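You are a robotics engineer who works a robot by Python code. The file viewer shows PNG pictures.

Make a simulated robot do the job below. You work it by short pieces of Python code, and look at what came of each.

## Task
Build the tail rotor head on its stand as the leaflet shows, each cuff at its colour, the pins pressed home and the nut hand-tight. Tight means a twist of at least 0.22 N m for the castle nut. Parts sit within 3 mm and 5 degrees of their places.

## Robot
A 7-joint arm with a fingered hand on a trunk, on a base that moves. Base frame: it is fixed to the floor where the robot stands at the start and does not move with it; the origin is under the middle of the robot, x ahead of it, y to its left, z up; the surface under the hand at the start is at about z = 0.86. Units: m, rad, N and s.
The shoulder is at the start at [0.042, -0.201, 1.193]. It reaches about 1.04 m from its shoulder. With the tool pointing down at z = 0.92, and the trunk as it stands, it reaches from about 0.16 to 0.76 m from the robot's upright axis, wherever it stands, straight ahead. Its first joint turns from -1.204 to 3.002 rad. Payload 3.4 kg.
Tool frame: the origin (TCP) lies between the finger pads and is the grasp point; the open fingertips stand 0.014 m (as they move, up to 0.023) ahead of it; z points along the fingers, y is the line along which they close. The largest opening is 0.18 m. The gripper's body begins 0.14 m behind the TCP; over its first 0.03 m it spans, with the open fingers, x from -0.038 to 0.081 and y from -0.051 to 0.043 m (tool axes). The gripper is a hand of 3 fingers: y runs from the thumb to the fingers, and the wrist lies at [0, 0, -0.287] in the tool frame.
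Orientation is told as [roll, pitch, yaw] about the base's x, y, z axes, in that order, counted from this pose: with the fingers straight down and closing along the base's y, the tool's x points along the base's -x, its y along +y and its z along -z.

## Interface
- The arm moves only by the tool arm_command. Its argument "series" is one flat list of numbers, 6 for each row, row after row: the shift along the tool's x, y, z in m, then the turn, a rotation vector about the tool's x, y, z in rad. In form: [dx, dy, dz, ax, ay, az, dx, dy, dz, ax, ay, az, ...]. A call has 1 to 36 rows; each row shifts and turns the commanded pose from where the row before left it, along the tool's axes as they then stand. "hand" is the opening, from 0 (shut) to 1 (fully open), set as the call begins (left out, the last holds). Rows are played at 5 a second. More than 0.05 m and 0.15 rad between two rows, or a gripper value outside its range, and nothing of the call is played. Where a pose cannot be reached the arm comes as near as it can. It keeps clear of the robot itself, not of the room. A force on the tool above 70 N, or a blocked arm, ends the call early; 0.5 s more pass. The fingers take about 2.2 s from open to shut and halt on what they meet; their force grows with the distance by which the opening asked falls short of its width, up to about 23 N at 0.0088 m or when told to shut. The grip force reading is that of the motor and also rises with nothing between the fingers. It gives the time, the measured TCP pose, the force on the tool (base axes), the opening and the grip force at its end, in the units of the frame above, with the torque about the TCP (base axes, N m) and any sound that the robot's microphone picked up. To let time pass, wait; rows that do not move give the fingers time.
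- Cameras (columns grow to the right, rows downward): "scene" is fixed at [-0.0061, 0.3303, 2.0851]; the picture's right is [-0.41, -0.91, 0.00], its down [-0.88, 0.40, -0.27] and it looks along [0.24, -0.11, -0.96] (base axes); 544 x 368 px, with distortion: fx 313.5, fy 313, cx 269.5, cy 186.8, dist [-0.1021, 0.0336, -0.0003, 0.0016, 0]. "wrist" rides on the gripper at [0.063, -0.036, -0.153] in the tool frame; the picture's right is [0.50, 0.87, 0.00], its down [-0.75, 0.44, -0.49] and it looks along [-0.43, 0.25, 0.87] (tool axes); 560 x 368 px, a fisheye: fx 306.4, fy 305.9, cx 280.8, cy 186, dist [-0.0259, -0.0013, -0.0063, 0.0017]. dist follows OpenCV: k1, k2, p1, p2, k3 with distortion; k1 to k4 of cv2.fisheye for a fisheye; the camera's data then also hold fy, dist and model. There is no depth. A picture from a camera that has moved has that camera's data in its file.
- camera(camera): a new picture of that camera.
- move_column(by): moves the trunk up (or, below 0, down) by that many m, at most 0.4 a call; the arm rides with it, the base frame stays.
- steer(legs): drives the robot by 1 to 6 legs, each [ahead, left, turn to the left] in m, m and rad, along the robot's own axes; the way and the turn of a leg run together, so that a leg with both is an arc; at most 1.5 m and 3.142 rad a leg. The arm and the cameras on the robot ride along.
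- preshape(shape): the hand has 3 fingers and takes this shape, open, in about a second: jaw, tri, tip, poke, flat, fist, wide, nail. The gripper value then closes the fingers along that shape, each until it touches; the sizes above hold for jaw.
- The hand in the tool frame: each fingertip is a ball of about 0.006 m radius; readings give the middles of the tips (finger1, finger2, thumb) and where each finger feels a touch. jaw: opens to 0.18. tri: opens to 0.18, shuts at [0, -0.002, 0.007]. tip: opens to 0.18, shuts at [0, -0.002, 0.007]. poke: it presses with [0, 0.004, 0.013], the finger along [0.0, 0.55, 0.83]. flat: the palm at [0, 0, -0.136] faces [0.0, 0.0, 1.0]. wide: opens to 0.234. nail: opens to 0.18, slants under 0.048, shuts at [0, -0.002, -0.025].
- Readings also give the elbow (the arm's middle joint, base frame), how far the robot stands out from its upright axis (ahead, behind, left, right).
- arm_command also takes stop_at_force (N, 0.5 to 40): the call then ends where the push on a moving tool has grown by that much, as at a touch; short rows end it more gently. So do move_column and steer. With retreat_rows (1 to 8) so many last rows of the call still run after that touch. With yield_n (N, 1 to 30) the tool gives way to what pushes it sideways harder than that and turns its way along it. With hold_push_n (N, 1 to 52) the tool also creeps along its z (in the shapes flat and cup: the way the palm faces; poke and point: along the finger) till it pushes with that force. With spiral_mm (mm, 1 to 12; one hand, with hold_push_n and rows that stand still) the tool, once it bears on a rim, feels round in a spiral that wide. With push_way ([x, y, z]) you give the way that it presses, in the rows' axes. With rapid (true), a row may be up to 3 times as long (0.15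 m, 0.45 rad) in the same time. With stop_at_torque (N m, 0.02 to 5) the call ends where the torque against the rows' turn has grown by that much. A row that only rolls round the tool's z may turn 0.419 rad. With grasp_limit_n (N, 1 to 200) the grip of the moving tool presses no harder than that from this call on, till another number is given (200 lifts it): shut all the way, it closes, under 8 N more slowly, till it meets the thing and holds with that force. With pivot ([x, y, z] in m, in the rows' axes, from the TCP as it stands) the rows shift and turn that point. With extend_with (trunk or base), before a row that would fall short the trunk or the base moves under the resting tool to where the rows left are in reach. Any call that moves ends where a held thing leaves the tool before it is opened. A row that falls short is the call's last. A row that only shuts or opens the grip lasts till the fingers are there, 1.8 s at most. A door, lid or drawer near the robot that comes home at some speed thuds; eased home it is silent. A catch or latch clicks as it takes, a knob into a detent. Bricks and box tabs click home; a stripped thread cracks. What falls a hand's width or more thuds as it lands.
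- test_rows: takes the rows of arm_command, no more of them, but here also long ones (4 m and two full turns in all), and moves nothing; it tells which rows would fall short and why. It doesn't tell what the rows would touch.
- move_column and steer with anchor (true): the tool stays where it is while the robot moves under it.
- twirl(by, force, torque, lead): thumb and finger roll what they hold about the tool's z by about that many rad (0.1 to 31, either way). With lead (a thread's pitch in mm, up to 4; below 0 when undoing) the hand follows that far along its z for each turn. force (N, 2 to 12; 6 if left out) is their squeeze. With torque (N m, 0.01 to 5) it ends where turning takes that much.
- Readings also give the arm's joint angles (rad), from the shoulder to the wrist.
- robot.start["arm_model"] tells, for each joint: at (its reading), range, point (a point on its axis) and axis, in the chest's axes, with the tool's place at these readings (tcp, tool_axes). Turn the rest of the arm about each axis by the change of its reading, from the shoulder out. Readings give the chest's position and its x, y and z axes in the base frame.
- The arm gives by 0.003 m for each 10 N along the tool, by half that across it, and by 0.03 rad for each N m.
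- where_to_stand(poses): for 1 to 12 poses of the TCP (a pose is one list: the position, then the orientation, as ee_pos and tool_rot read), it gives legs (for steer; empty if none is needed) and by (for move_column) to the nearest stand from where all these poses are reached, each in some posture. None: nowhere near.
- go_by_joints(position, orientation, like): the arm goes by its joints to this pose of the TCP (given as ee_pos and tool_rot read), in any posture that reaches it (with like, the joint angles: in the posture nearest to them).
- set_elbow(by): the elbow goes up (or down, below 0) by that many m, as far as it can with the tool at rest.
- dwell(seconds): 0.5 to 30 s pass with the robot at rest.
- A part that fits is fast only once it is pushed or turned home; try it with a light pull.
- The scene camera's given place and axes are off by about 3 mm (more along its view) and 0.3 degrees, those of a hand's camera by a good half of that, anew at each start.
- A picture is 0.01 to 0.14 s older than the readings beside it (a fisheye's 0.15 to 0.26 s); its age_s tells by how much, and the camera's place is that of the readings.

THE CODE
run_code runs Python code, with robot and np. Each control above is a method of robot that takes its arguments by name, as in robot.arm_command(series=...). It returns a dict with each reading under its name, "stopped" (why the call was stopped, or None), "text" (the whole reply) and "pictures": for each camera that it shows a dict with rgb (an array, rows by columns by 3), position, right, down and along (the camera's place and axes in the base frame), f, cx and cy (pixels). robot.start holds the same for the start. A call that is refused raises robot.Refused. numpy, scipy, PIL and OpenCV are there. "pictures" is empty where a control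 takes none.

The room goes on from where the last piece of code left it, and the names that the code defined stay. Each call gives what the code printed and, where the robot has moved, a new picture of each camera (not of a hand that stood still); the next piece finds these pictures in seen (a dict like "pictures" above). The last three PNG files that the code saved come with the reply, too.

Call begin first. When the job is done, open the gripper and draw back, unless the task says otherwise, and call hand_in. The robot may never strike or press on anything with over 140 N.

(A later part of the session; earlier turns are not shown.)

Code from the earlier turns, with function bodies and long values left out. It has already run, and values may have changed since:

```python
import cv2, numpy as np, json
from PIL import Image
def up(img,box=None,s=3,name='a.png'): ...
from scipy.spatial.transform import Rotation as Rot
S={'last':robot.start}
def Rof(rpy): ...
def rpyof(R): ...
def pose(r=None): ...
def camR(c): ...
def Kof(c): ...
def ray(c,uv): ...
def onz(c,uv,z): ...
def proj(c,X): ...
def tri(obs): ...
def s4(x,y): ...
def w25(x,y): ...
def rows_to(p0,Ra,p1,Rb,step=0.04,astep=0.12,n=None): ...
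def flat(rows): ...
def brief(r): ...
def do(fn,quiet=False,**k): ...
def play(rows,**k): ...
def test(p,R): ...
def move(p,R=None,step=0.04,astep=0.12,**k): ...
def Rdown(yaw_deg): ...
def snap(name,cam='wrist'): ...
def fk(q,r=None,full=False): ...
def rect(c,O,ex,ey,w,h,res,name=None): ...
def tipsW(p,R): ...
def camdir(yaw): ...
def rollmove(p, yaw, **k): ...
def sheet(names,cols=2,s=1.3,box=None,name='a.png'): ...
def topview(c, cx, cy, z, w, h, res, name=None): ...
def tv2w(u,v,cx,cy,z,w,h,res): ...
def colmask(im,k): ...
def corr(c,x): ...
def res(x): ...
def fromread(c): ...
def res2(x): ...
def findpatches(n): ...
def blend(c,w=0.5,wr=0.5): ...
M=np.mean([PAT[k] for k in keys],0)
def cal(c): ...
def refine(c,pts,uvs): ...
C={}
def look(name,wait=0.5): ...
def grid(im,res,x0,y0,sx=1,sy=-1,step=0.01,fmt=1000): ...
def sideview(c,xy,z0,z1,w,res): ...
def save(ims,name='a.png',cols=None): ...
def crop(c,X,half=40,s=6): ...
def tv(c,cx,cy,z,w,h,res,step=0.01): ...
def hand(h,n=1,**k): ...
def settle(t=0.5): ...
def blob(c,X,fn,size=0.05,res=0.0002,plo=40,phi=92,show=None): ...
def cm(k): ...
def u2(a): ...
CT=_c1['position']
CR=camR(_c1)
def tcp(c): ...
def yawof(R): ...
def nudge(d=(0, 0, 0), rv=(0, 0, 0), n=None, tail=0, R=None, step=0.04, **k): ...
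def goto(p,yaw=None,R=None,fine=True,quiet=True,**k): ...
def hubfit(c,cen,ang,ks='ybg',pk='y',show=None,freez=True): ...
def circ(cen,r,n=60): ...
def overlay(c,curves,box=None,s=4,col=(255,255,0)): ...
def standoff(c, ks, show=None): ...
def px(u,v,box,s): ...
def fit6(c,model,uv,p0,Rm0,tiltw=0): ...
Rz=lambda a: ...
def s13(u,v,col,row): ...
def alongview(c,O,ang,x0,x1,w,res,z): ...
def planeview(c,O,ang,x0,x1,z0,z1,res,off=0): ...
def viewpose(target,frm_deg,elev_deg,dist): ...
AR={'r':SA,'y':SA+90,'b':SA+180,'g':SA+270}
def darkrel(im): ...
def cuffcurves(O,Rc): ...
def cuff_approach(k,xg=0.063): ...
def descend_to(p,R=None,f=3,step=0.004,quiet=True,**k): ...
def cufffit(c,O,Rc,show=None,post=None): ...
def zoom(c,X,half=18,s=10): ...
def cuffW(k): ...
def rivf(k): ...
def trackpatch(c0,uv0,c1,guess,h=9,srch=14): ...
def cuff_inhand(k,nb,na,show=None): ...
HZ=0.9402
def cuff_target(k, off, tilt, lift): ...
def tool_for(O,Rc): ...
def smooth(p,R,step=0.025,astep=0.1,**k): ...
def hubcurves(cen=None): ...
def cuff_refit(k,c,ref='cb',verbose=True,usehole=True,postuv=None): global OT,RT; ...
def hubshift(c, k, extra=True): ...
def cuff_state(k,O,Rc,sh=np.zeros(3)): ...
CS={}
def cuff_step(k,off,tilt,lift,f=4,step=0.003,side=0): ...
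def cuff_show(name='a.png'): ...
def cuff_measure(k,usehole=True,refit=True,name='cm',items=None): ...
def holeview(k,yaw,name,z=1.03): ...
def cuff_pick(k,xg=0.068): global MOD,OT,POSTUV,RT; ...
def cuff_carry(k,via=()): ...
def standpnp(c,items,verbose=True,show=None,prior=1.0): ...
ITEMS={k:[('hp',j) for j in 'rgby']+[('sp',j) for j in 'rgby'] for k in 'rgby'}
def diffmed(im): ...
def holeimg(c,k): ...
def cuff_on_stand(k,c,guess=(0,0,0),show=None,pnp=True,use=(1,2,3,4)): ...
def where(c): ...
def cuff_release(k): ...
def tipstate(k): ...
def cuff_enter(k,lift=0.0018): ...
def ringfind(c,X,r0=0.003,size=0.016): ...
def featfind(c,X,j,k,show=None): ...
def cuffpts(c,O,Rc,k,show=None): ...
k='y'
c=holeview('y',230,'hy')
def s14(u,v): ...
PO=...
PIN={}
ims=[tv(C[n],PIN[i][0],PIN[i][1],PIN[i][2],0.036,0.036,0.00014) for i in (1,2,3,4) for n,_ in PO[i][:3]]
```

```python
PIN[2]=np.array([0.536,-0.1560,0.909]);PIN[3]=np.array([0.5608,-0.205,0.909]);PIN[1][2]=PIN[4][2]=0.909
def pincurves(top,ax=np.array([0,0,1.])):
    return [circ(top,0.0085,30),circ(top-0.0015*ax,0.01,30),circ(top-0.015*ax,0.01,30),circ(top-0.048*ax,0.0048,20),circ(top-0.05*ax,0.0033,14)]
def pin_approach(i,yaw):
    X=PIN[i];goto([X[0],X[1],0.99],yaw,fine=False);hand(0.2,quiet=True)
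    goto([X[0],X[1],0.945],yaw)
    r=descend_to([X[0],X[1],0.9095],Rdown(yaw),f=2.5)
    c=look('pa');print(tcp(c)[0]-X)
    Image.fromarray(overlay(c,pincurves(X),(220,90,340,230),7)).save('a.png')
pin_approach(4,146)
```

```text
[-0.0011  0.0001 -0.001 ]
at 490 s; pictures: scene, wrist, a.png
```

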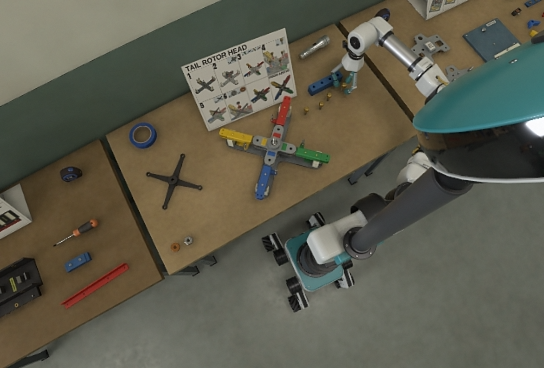

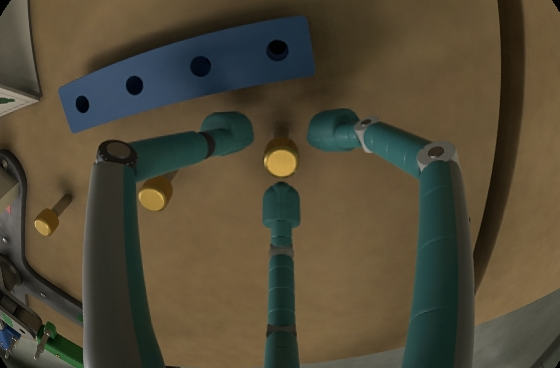

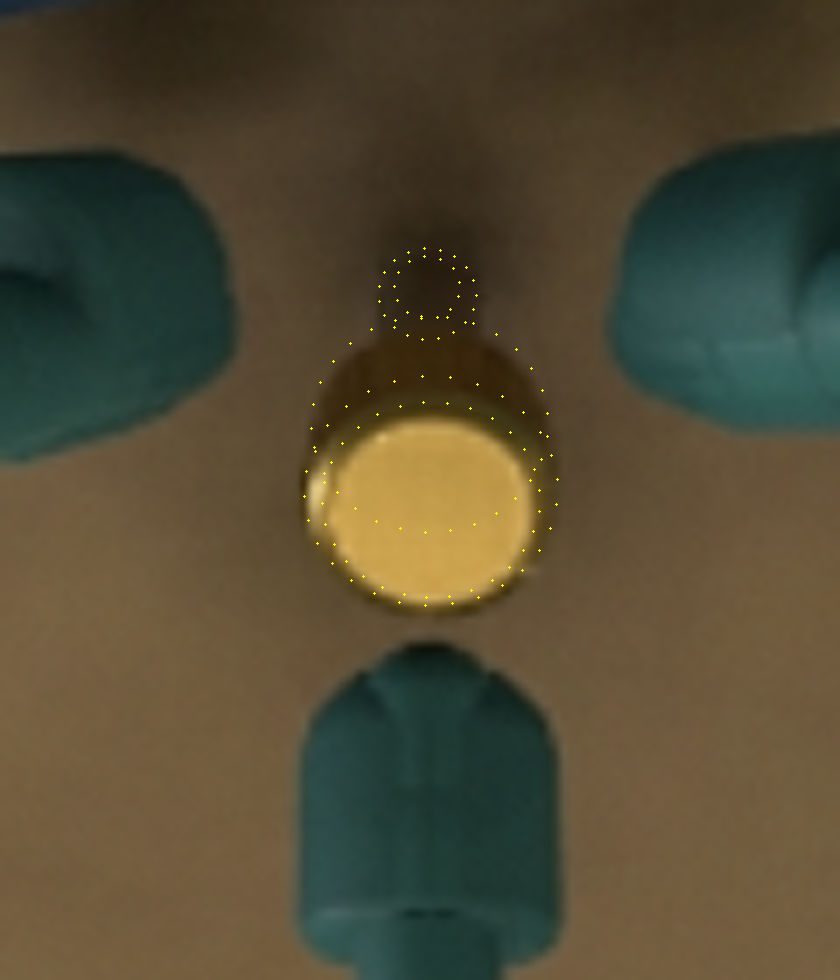

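```python
nudge([0,0,0.001],n=1,quiet=True)
r=hand(0,3,grasp_limit_n=12);print(r['fingertips']);c=look('pb')
r=nudge([0,0,0.06],n=6,quiet=True);c=look('pc');brief(S['last']);print(S['last']['fingertips'])
def toolcam(c):
    d=dict(c);Rr=Rdown(150);d['position']=Rr@CT;d['right'],d['down'],d['along']=CR@Rr.T;return d
# in this frame the TCP is the origin, z is up and the camera stands on +x
save([overlay(toolcam(C[n]),pincurves(np.zeros(3)),(245,105,315,200),9) for n in ('pa','pb','pc')],'a.png')
```

```text
t 492.0 pos [0.5801, -0.2869, 0.9102] rot [0.007, -0.005, 2.549] F [-0.2, 0.2, 0.5] T [0.02, 0.0, 0.0] w 0.0163 gf 12.6 stop None
   | mean force: [-0.08, -0.04, 0.34]
   | touch: [[0.0089, 0.0068, 0.0065], [-0.008, 0.0066, 0.0069], [0.0005, -0.008, 0.0066]]
   | joints allow a turn about the tool's z of: [3.665, -2.269]
[[0.0135, 0.0082, 0.006], [-0.0118, 0.0068, 0.0069], [-0.0004, -0.0115, 0.0052]]
t 494.8 pos [0.5807, -0.2865, 0.969] rot [0.007, -0.005, 2.549] F [0.1, -0.8, -0.3] T [-0.01, 0.0, 0.01] w 0.0163 gf 12.4 stop None
   | mean force: [0.23, -0.05, -0.28]
   | touch: [[0.0089, 0.0064, 0.0076], [-0.0091, 0.0068, 0.0081], [0.0005, -0.008, 0.0071]]
[[0.0123, 0.0082, 0.0069], [-0.0118, 0.0068, 0.0069], [-0.0004, -0.0115, 0.0052]]
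at 495 s; pictures: scene, wrist, a.png
```

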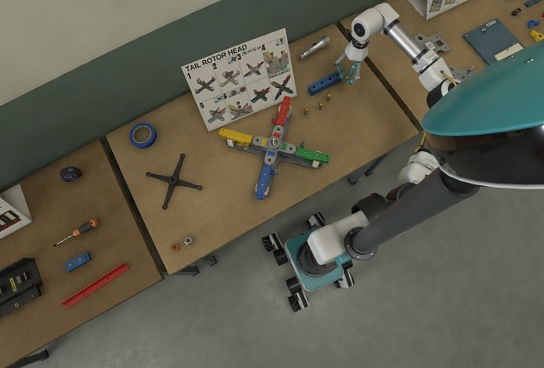

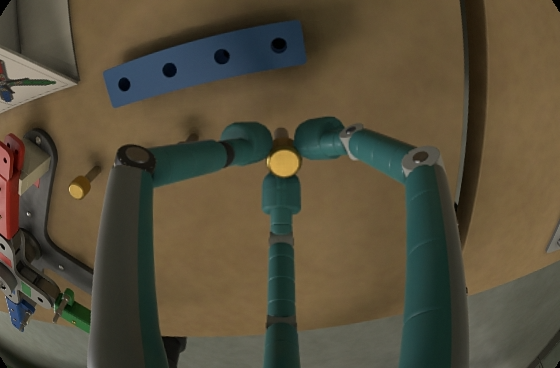

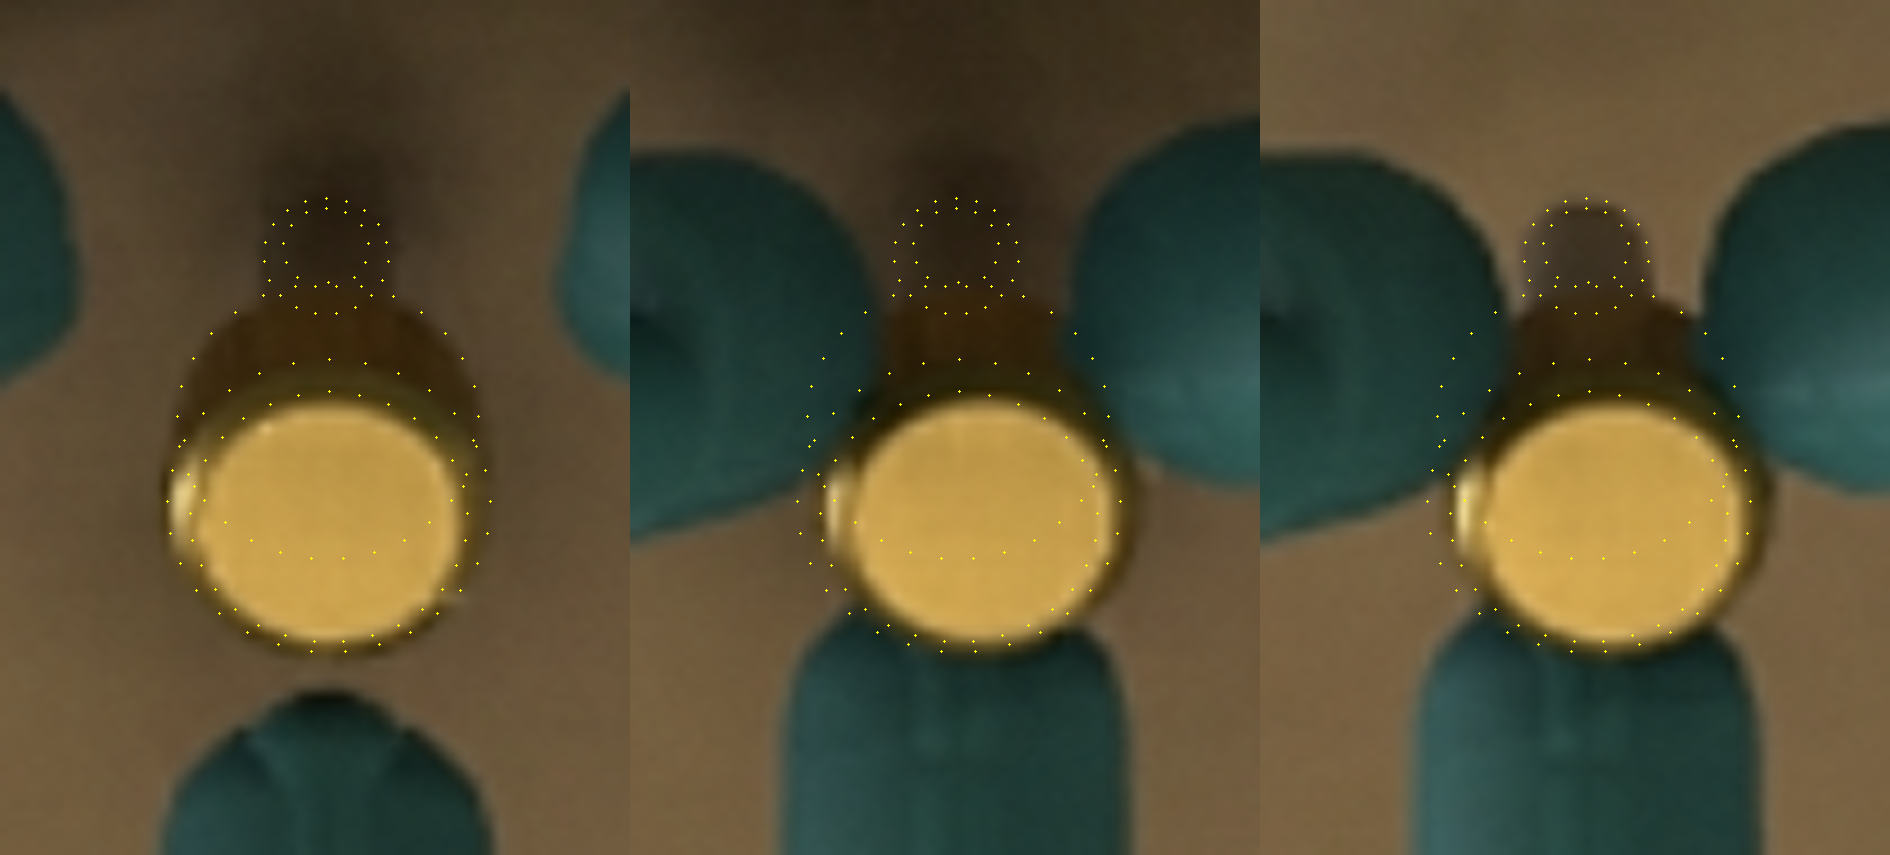

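```python
TC=toolcam(C['pc']);RR=Rdown(150)
def pin_from_px(top_uv,tipu,tipv,ztop=0.0):
    T=onz(TC,top_uv,ztop)
    e=onz(TC,[tipu,tipv],ztop-0.048);Bt=e-np.array([0.0048,0,0])
    return T,Bt
def px9(u,v): return px(u%630,v,(245,105),9)
T_,B_=pin_from_px(px9(1615,525),*px9(1589,200));print(T_,B_)
def set_pin(T,Bt):
    global PT,PA
    a=(T-Bt)/np.linalg.norm(T-Bt);PA=RR.T@a;PT=RR.T@(T-0.05*a);print('lean',np.degrees(np.arccos(a[2])))
set_pin(T_,B_)
def pin_target(k,yaw,h):
    R=Rdown(yaw);a=R@PA;ax=np.cross(a,[0,0,1]);R=Rot.from_rotvec(ax/max(np.linalg.norm(ax),1e-9)*np.arccos(np.clip(a[2],-1,1))).as_matrix()@R
    H=np.r_[M[:2],HZ+h]+0.068*u2(AR[k]);return H-R@PT,R
def pin_measure(k,name='pm'):
    c=standpnp(look(name),ITEMS[k],verbose=False);p,R=tcp(c);tip=p+R@PT
    H=np.r_[M[:2],HZ]+0.068*u2(AR[k]);e=tip-H
    print('tip - hole (mm)',(e*1e3).round(1),'lean',np.degrees((R@PA)[:2]).round(1),S['last']['text'].split('mean force:')[1].split('\n')[0])
    CS.update(c=c,e=e,tip=tip,R=R);return e
def pin_show(k,name='a.png'):
    c=CS['c'];a=CS['R']@PA;top=CS['tip']+0.05*a
    cur=[circ(top,0.0085,30),circ(top-0.048*a,0.0048,20),circ(np.r_[M[:2],HZ]+0.068*u2(AR[k]),0.0052,24)]
    save([overlay(c,cur,(245,95,315,190),9),overlay(c,[],(245,95,315,190),9)],name)
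def pin_over(k,yaw):
    p,R=pose();smooth([p[0],p[1],1.075],R,step=0.03);settle()
    pt,Rt=pin_target(k,yaw,0.012)
    smooth([pt[0],pt[1],1.075],Rt,step=0.035,astep=0.14);settle()
    smooth(pt,Rt);pin_measure(k);pin_show(k)
pin_over('g',80.8)
```

```text
[-0.0004 -0.0016  0.    ] [-0.0002 -0.0002 -0.048 ]
lean 1.6521768780521877
   used ['hpr', 'hpb'] cam shift [ 0.5  0.1 -0.7] res 0.2
tip - hole (mm) [-0.5 -0.  10.7] lean [-0.1 -0.2]  [-0.18, 0.02, -0.9]
at 504 s; pictures: scene, wrist, a.png
```

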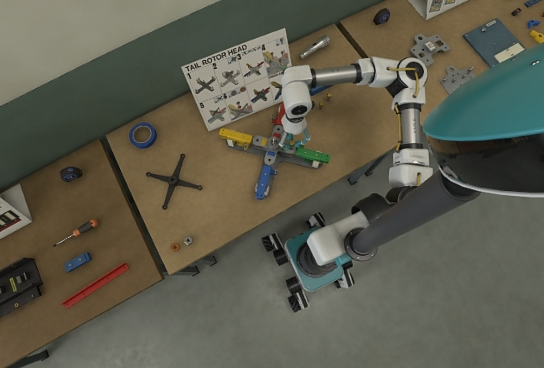

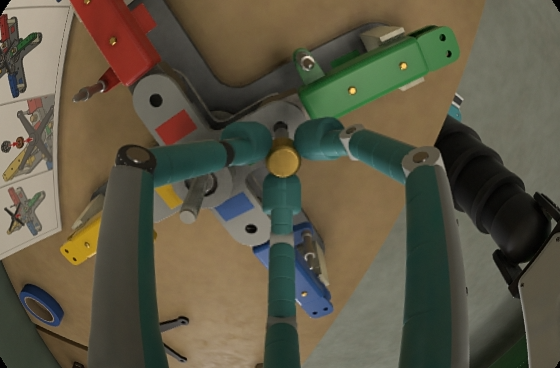

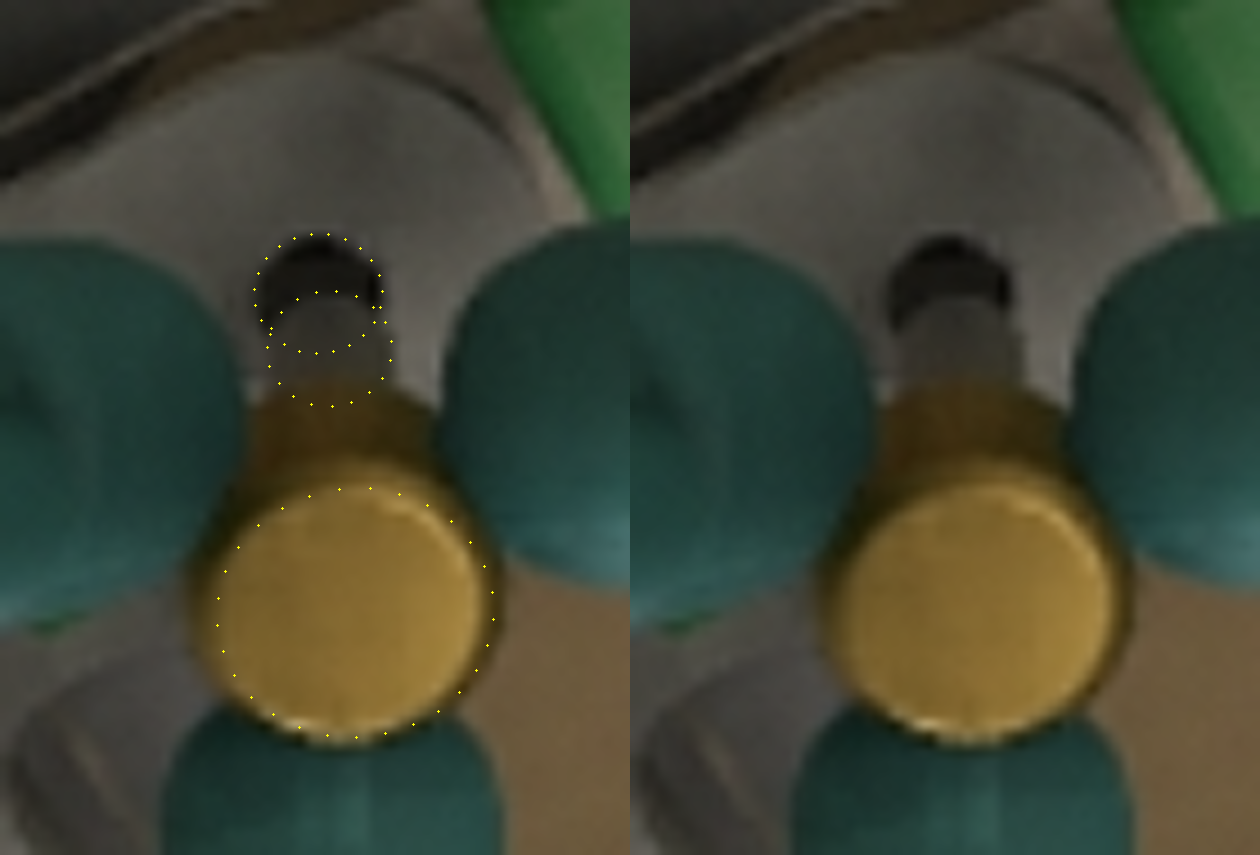

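```python
k='g';e=CS['e']
nudge([-e[0],-e[1],0.003-e[2]],n=3,quiet=True);e=pin_measure(k)
nudge([-e[0],-e[1],0],n=1,quiet=True)
r=nudge([0,0,-0.018],n=12,stop_at_force=5,quiet=True);e=pin_measure(k);pin_show(k)
```

```text
used ['hpb'] cam shift [ 0.4  0.  -0. ] res 0.0
tip - hole (mm) [ 0.6 -1.   3.3] lean [-0.1 -0.2]  [-0.15, 0.21, -0.51]
   used ['hpb'] cam shift [0.1 0.3 0.2] res 0.0
tip - hole (mm) [ -0.5   0.8 -13.6] lean [-0.1 -0.2]  [1.3, -0.89, 3.0]
at 509 s; pictures: scene, wrist, a.png
```

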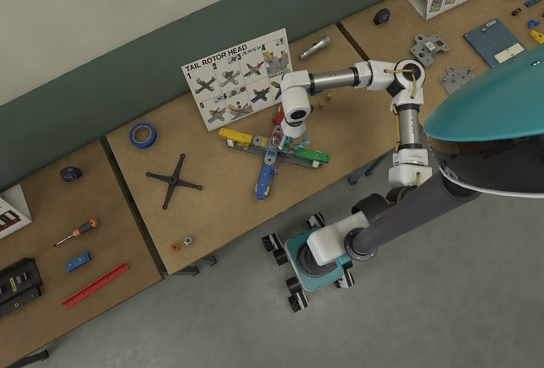

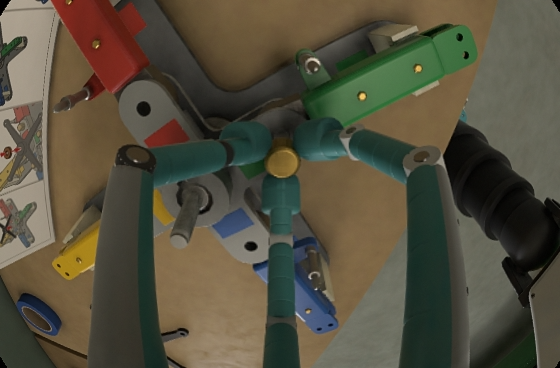

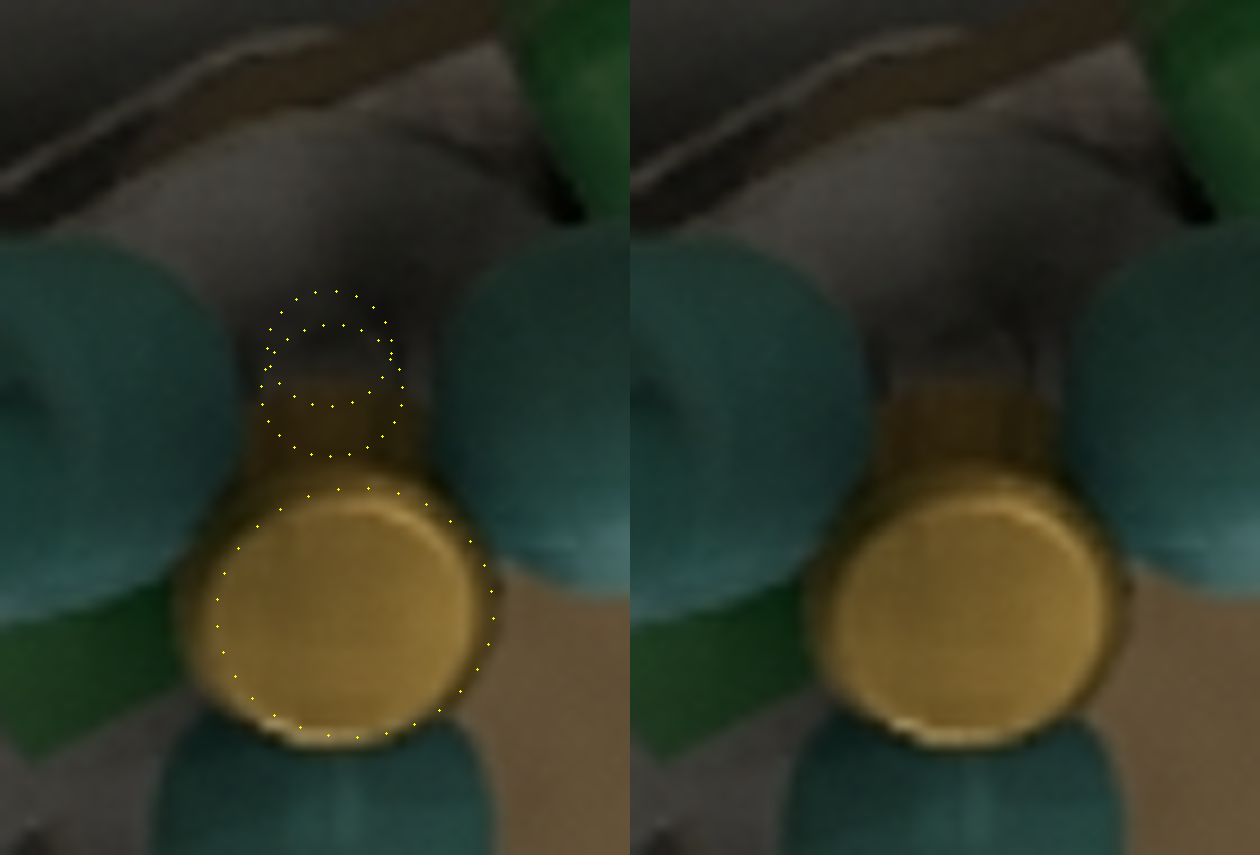

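```python
def meanF(): return np.array(json.loads(S['last']['text'].split('mean force:')[1].split('\n')[0]))
nudge([0.0007,-0.0006,0],n=1,quiet=True);e=pin_measure(k)
for i in range(3):
    d=min(0.007,0.0345+e[2])
    if d<0.001: break
    F_=meanF()
    r=nudge([F_[0]*0.0003,F_[1]*0.0003,-d],n=5,stop_at_force=8);e=pin_measure(k)
    if r['stopped']: break
pin_show(k)
```

```text
used ['hpb'] cam shift [0.1 0.3 0.2] res 0.0
tip - hole (mm) [ -0.4   0.4 -13.7] lean [-0.1 -0.2]  [1.19, -0.19, 3.18]
t 511.3 pos [0.3914, 0.0618, 0.9705] rot [0.027, 0.006, 1.408] F [-0.4, 0.7, 4.1] T [0.06, -0.03, 0.03] w 0.0171 gf 12.0 stop None
   | touch: [[0.0088, 0.0063, 0.0059], [-0.0085, 0.0066, 0.0066], [0.0001, -0.0082, 0.0069]]
   | joints allow a turn about the tool's z of: [1.571, -4.363]
   used ['hpb'] cam shift [ 1.2 -0.3 -0.4] res 0.1
tip - hole (mm) [  0.4   0.  -20.2] lean [ 0.  -0.3]  [-0.38, 0.2, 5.01]
t 513.2 pos [0.3922, 0.0629, 0.965] rot [0.026, 0.005, 1.408] F [0.0, -0.3, 7.7] T [0.04, -0.01, 0.02] w 0.0173 gf 12.3 stop None
   | touch: [[0.0086, 0.0071, 0.0057], [-0.0089, 0.0059, 0.006], [0.0002, -0.0085, 0.0071]]
   | joints allow a turn about the tool's z of: [1.571, -4.363]
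   used ['hpb'] cam shift [ 0.4 -0.  -0.1] res 0.0
tip - hole (mm) [  0.6   0.3 -25.7] lean [-0.1 -0.3]  [0.44, -0.24, 7.48]
t 515.2 pos [0.3923, 0.0624, 0.9572] rot [0.026, 0.005, 1.408] F [-0.4, -0.5, 7.7] T [0.02, -0.01, -0.01] w 0.0177 gf 12.4 stop None
   | touch: [[0.0089, 0.0064, 0.006], [-0.009, 0.0054, 0.006], [-0.0002, -0.008, 0.0066]]
   | joints allow a turn about the tool's z of: [1.571, -4.363]
   no patches
tip - hole (mm) [  0.1  -0.1 -33.5] lean [-0.1 -0.3]  [0.12, -0.2, 7.31]
at 516 s; pictures: scene, wrist, a.png
```

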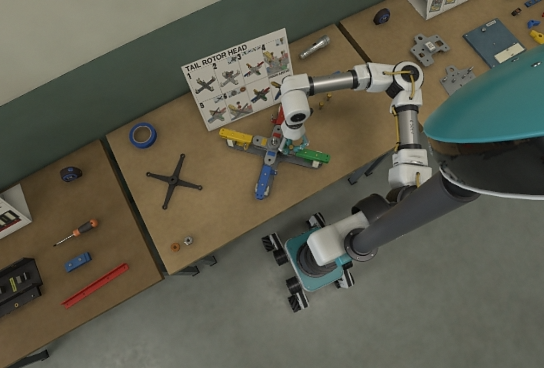

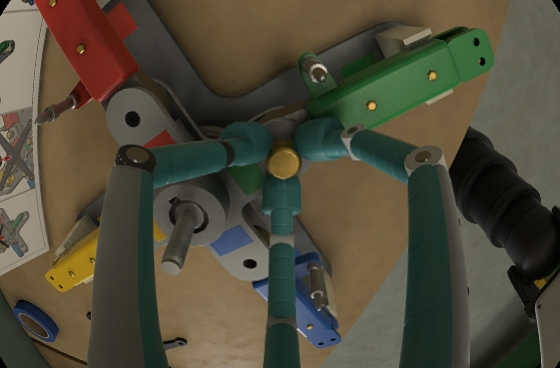

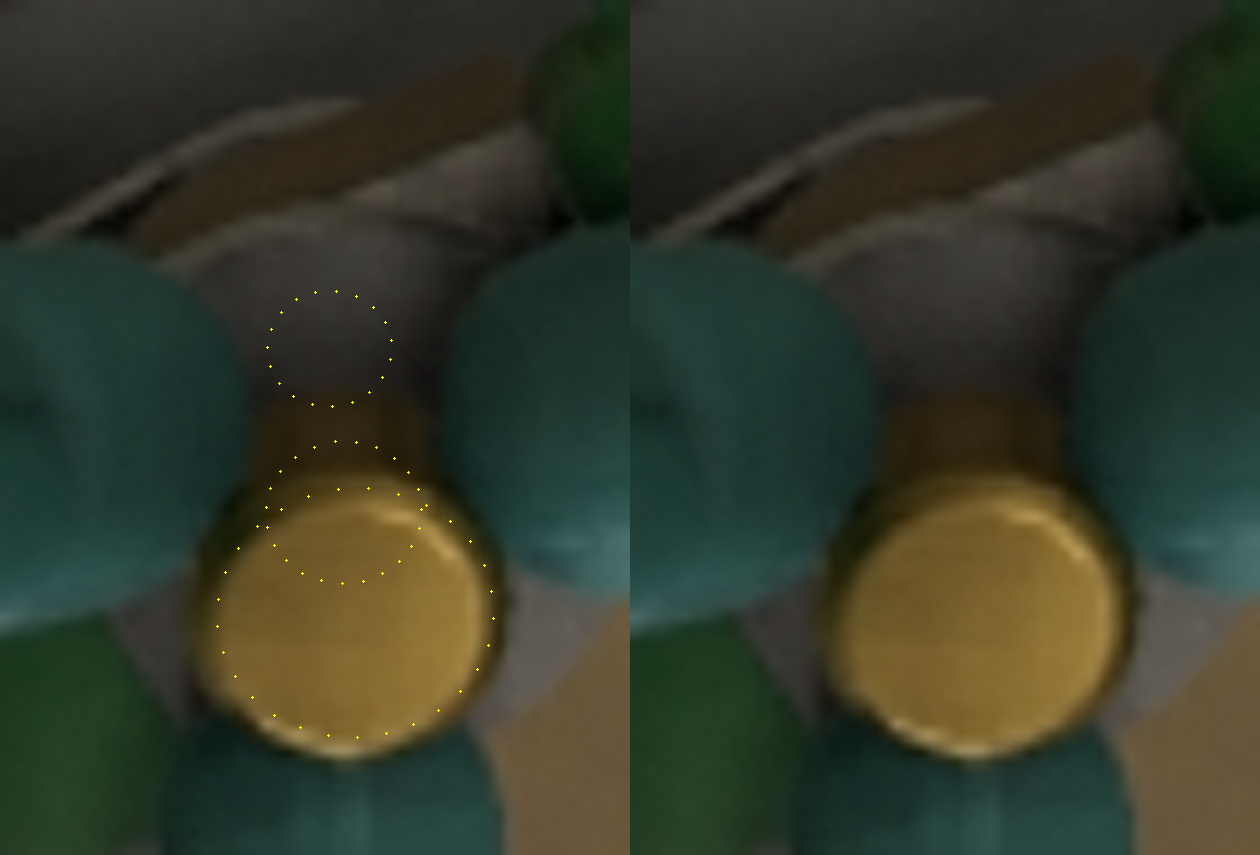

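```python
def pin_press(k,force=20):
    p,R=pose();yaw=yawof(R)
    nudge([0,0,0.002],n=1,quiet=True)
    hand(0.16,2,quiet=True)
    nudge([0,0,0.03],n=3,quiet=True)
    hand(0,2,grasp_limit_n=200,quiet=True)
    H=np.r_[M[:2],0.98]+0.068*u2(AR[k])
    goto(H,yaw)
    r=nudge([0,0,-0.016],n=12,stop_at_force=4,quiet=True);c=look('pp');print('touch at',tcp(c)[0],meanF())
    for i in range(8):
        nudge([0,0,-0.0015],n=1,quiet=True);c=look('pp');print(tcp(c)[0],meanF(),S['last']['fingertips'][2],[l for l in S['last']['text'].split('\n') if 'sound' in l])
        if meanF()[2]>force: break
    up(c['rgb'],(200,90,360,230),6,'b.png')
    nudge([0,0,0.03],n=4,quiet=True)
pin_press('g')
```

```text
t 526.5 pos [0.3904, 0.0627, 0.9736] rot [0.0, -0.004, 1.404] F [-0.8, -0.2, 0.4] T [-0.02, -0.03, -0.01] w 0.0001 gf 22.9 stop stopped in row 7: the force on the tool changed by as much as was asked; the commanded pose now lies on the row's line, as far along as the tool got
   | joints allow a turn about the tool's z of: [1.571, -4.538]
   | stopped in row 7: the force on the tool changed by as much as was asked; the commanded pose now lies on the row's line, as far along as the tool got
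touch at [0.3897 0.0612 0.9752] [ 0.07 -0.21  0.5 ]
[0.39   0.0613 0.975 ] [-0.67 -0.67  3.35] [0.0003, -0.0031, 0.005] []
[0.3901 0.0614 0.9748] [-1.44 -1.25  6.62] [0.0003, -0.0031, 0.005] []
[0.3895 0.0622 0.9738] [-1.51 -1.03  7.73] [0.0003, -0.0031, 0.005] []
[0.3902 0.0613 0.972 ] [-1.18 -1.8   8.04] [0.0003, -0.0031, 0.005] []
[0.39   0.0613 0.9719] [-2.   -1.43 10.21] [-0.0006, -0.0031, 0.0057] []
[0.3906 0.0619 0.9713] [-1.75 -1.92 14.69] [-0.0006, -0.0031, 0.0057] []
[0.3904 0.062  0.9711] [-1.64 -2.75 16.88] [-0.0006, -0.0031, 0.0057] []
[0.3903 0.062  0.9709] [-1.61 -2.71 19.49] [-0.0006, -0.0031, 0.0057] []
at 536 s; pictures: scene, wrist, b.png
```

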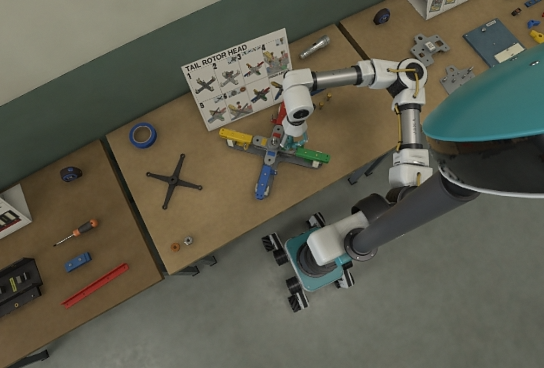

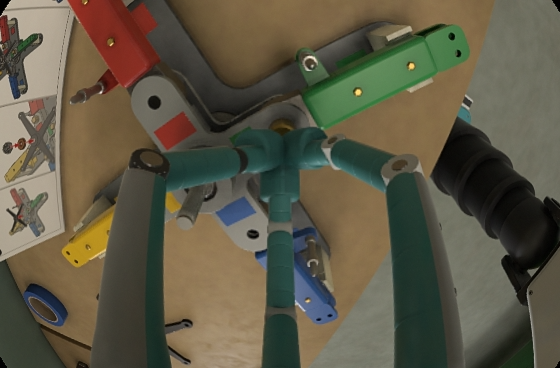

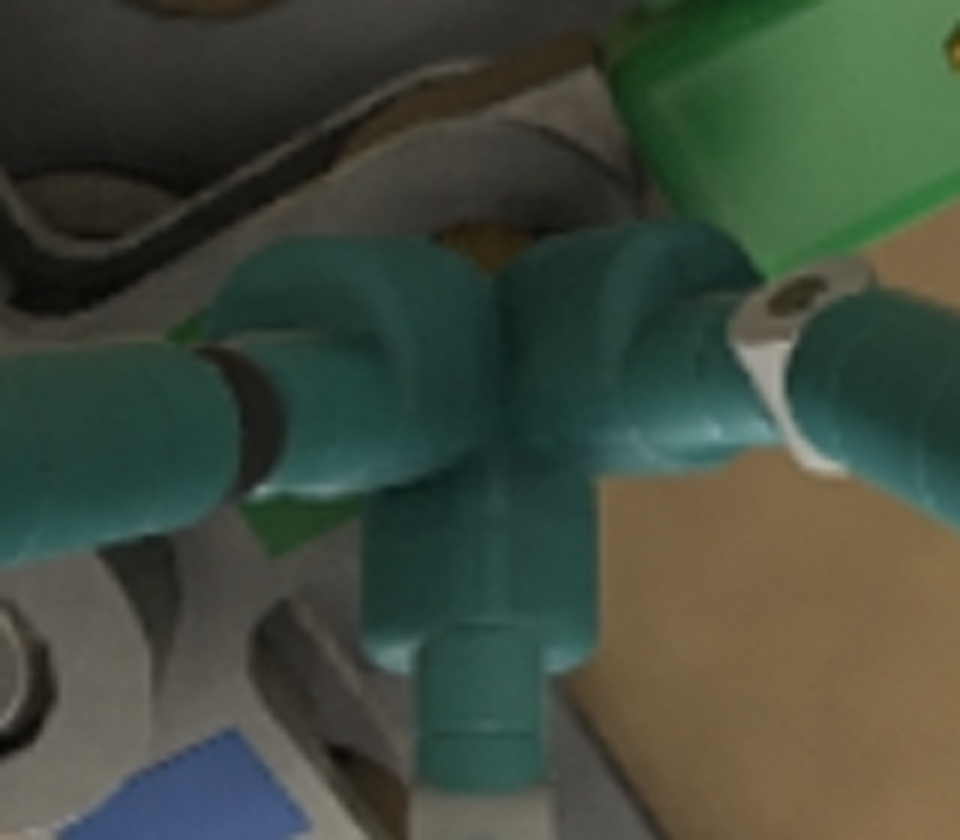

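```python
def pin_fetch(i,yaw):
    p,R=pose();goto([p[0],p[1],1.045],R=R,fine=False)
    X=PIN[i];goto([X[0],X[1],1.03],yaw,fine=False)
    pin_approach(i,yaw)
    c=C['pa'];p,R=tcp(c)
    b=blob(c,X,cm('light'),0.03,res=0.00015,plo=50,phi=88);print('top seen',b[0],round(b[2]),'minus tcp',(b[0]-p)*1e3)
    return b[0]-p
def pin_grab(d):
    nudge(d,n=1,quiet=True);look('pa')
    r=hand(0,3,grasp_limit_n=12,quiet=True);print(r['grip_width'],r['fingertips']);c=look('pb')
    r=nudge([0,0,0.06],n=6,quiet=True);c=look('pc')
    save([overlay(toolcam(C[n]),pincurves(np.zeros(3)),(245,105,315,200),9) for n in ('pa','pc')],'a.png')
d=pin_fetch(3,146)
```

```text
[ 0.0005 -0.0004 -0.0002]
top seen [ 0.5602 -0.2047  0.909 ] 206 minus tcp [-1.183   0.7389  0.1759]
at 549 s; pictures: scene, wrist, a.png
```

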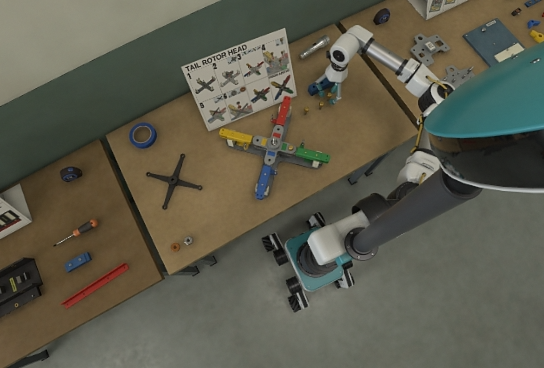

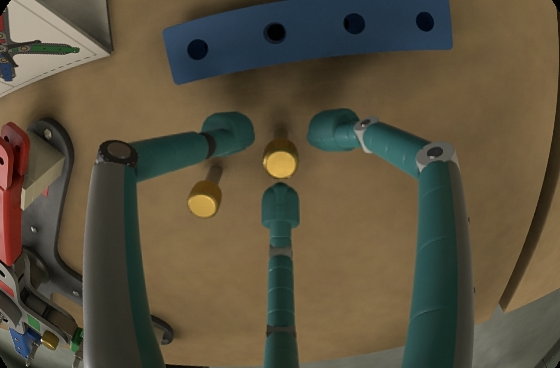

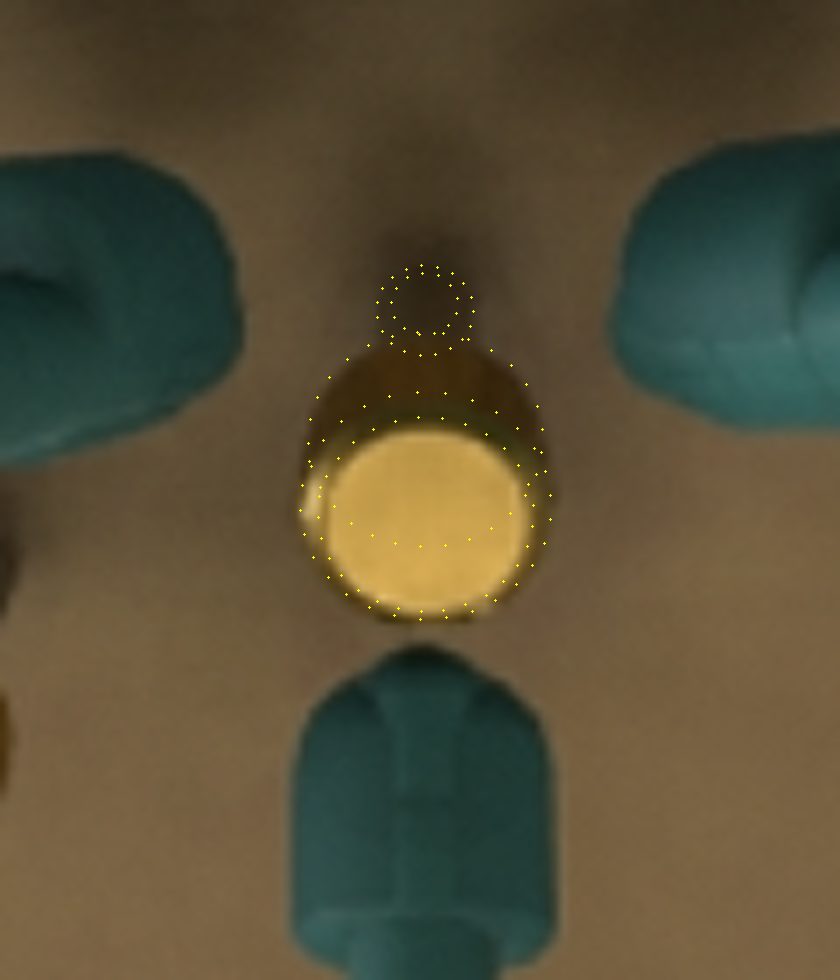

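```python
def pin_grab2(d):
    yaw=yawof(pose()[1]);pin_grab(np.r_[d[:2],d[2]+0.0003]-0.0011*u2(yaw+120))
pin_grab2(d)
```

```text
0.0158 [[0.011, 0.0071, 0.0069], [-0.0134, 0.0076, 0.0076], [-0.0003, -0.012, 0.0072]]
at 555 s; pictures: scene, wrist, a.png
```

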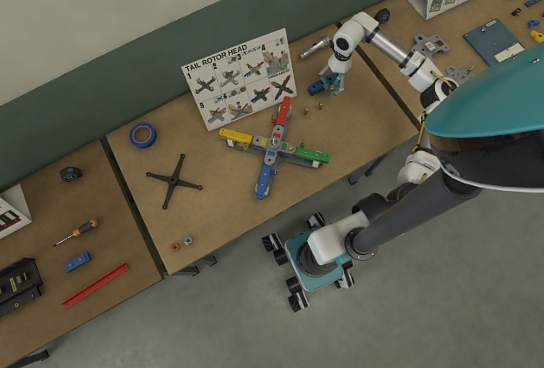

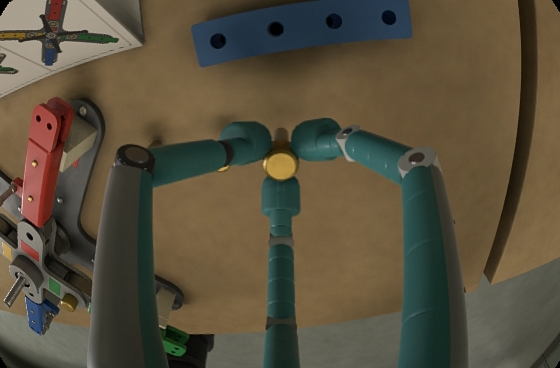

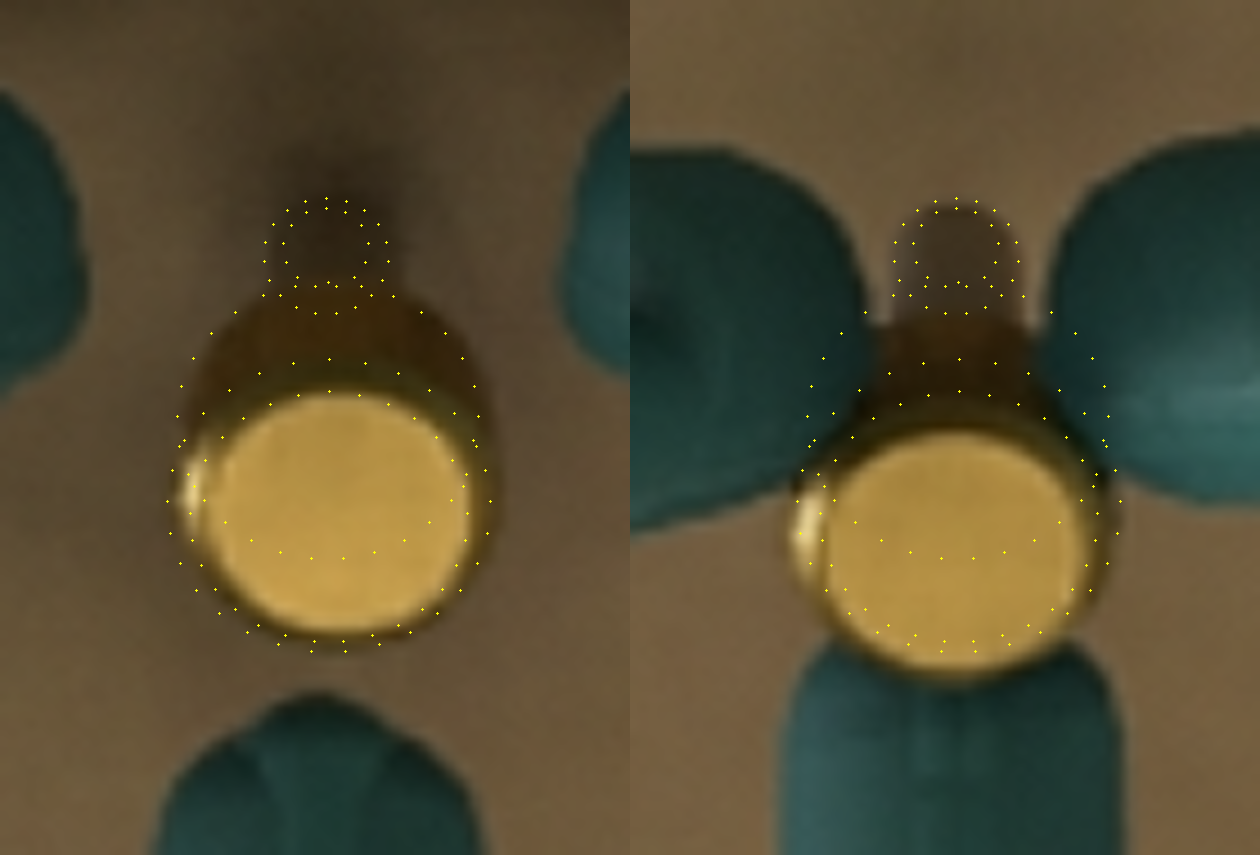

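```python
T_,B_=pin_from_px(px9(954,551),*px9(957,203));print(T_,B_);set_pin(T_,B_)
pin_over('b',230.8)
```

```text
[-0.0022  0.0003  0.    ] [-0.0004 -0.0001 -0.048 ]
lean 2.113694839469449
   used ['hpg'] cam shift [ 0.1 -0.1  0.1] res 0.0
tip - hole (mm) [ 3.2 -1.  10.5] lean [-0.2  0.1]  [-0.4, -0.11, -0.61]
at 563 s; pictures: scene, wrist, a.png
```

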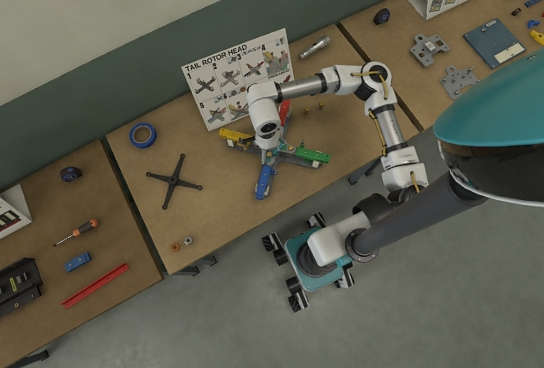

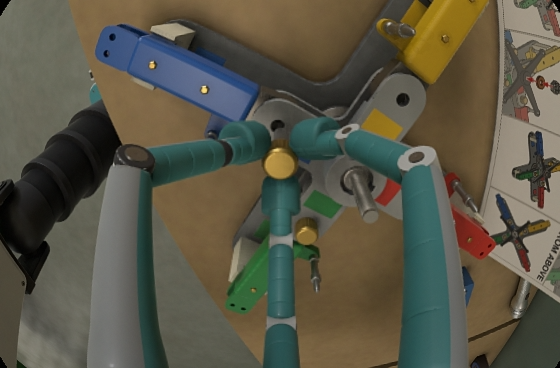

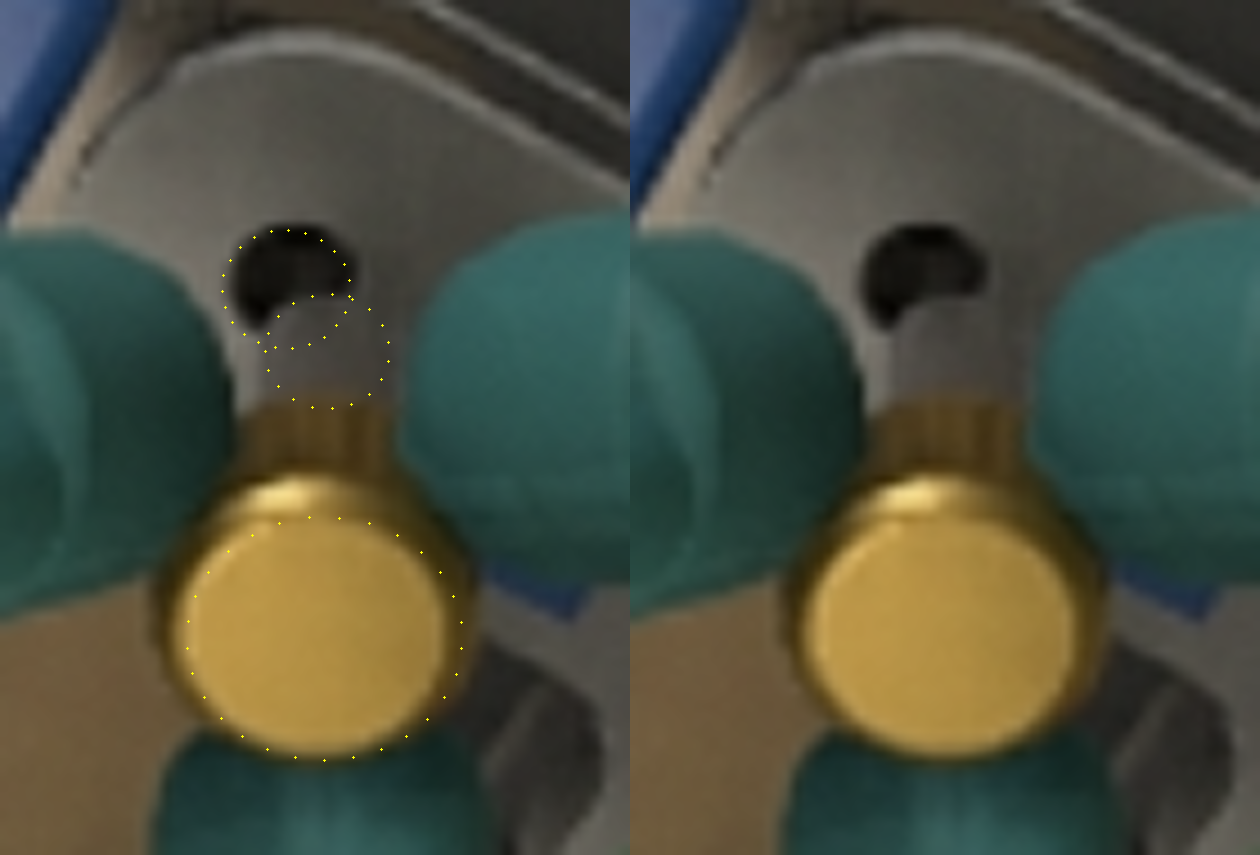

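```python
def hole_seen(c,k):
    H=np.r_[M[:2],HZ]+0.068*u2(AR[k]);d=np.r_[(c['position']-H)[:2],0];a0=np.degrees(np.arctan2(d[1],d[0]))
    g=cv2.GaussianBlur(c['rgb'].astype(np.float32).mean(2),(0,0),0.5)
    def samp(X): uv=proj(c,X).astype(np.float32);return cv2.remap(g,uv[None,:,0],uv[None,:,1],cv2.INTER_LINEAR)[0]
    U=np.array([u2(a0+a) for a in np.linspace(-75,75,21)]);best=None
    for dx in np.arange(-0.002,0.00201,0.0001):
        for dy in np.arange(-0.002,0.00201,0.0001):
            X=H+[dx,dy,0];s_=(samp(X+0.0057*U)-samp(X+0.0046*U)).mean()
            if best is None or s_>best[0]: best=(s_,dx,dy)
    print('   hole seen at',np.round(np.array(best[1:])*1e3,1),'contrast',round(float(best[0])))
    return np.array([best[1],best[2],0])
def pin_insert(k):
    e=CS['e']-hole_seen(CS['c'],k)
    nudge([-e[0],-e[1],0.006-e[2]],n=3,quiet=True);e=pin_measure(k);e=e-hole_seen(CS['c'],k)
    if np.hypot(*e[:2])>0.0012:
        nudge([-e[0],-e[1],0],n=1,quiet=True);e=pin_measure(k);e=e-hole_seen(CS['c'],k)
    pin_show(k,'b.png')
    nudge([-e[0]*0.7,-e[1]*0.7,-0.002],n=1,quiet=True)
    r=nudge([0,0,-(e[2]-0.002)-0.011],n=10,stop_at_force=5,quiet=True);e=pin_measure(k)
    if r['stopped']: pin_show(k);return False
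    for i in range(4):
        d=min(0.007,0.0335+e[2])
        if d<0.002: break
        F_=meanF()
        r=nudge([F_[0]*0.0004,F_[1]*0.0004,-d],n=5,stop_at_force=8,quiet=True);e=pin_measure(k)
        if r['stopped']: break
    pin_show(k);return e[2]<-0.029
ok=pin_insert('b');print(ok)
```

```text
hole seen at [0.7 0.5] contrast 43
   used ['hpg'] cam shift [ 0.   0.5 -0.4] res 0.0
tip - hole (mm) [0.8 1.3 6.7] lean [-0.2  0.1]  [0.04, -0.3, -0.59]
   hole seen at [0.5 0.8] contrast 35
   no patches
tip - hole (mm) [  1.1   0.3 -11.8] lean [-0.2  0.2]  [0.19, 0.04, -0.77]
   no patches
tip - hole (mm) [ -0.3   0.9 -18.2] lean [-0.3  0.2]  [0.85, -1.33, 3.11]
   no patches
tip - hole (mm) [  0.8   0.5 -22.6] lean [-0.3  0.1]  [0.52, -0.34, 7.32]
   no patches
tip - hole (mm) [  0.7   0.8 -28.9] lean [-0.2  0. ]  [0.22, -0.75, 7.88]
   no patches
tip - hole (mm) [  0.6   0.3 -34.1] lean [-0.3  0.1]  [0.28, -0.4, 7.75]
True
at 577 s; pictures: scene, wrist, b.png, a.png
```

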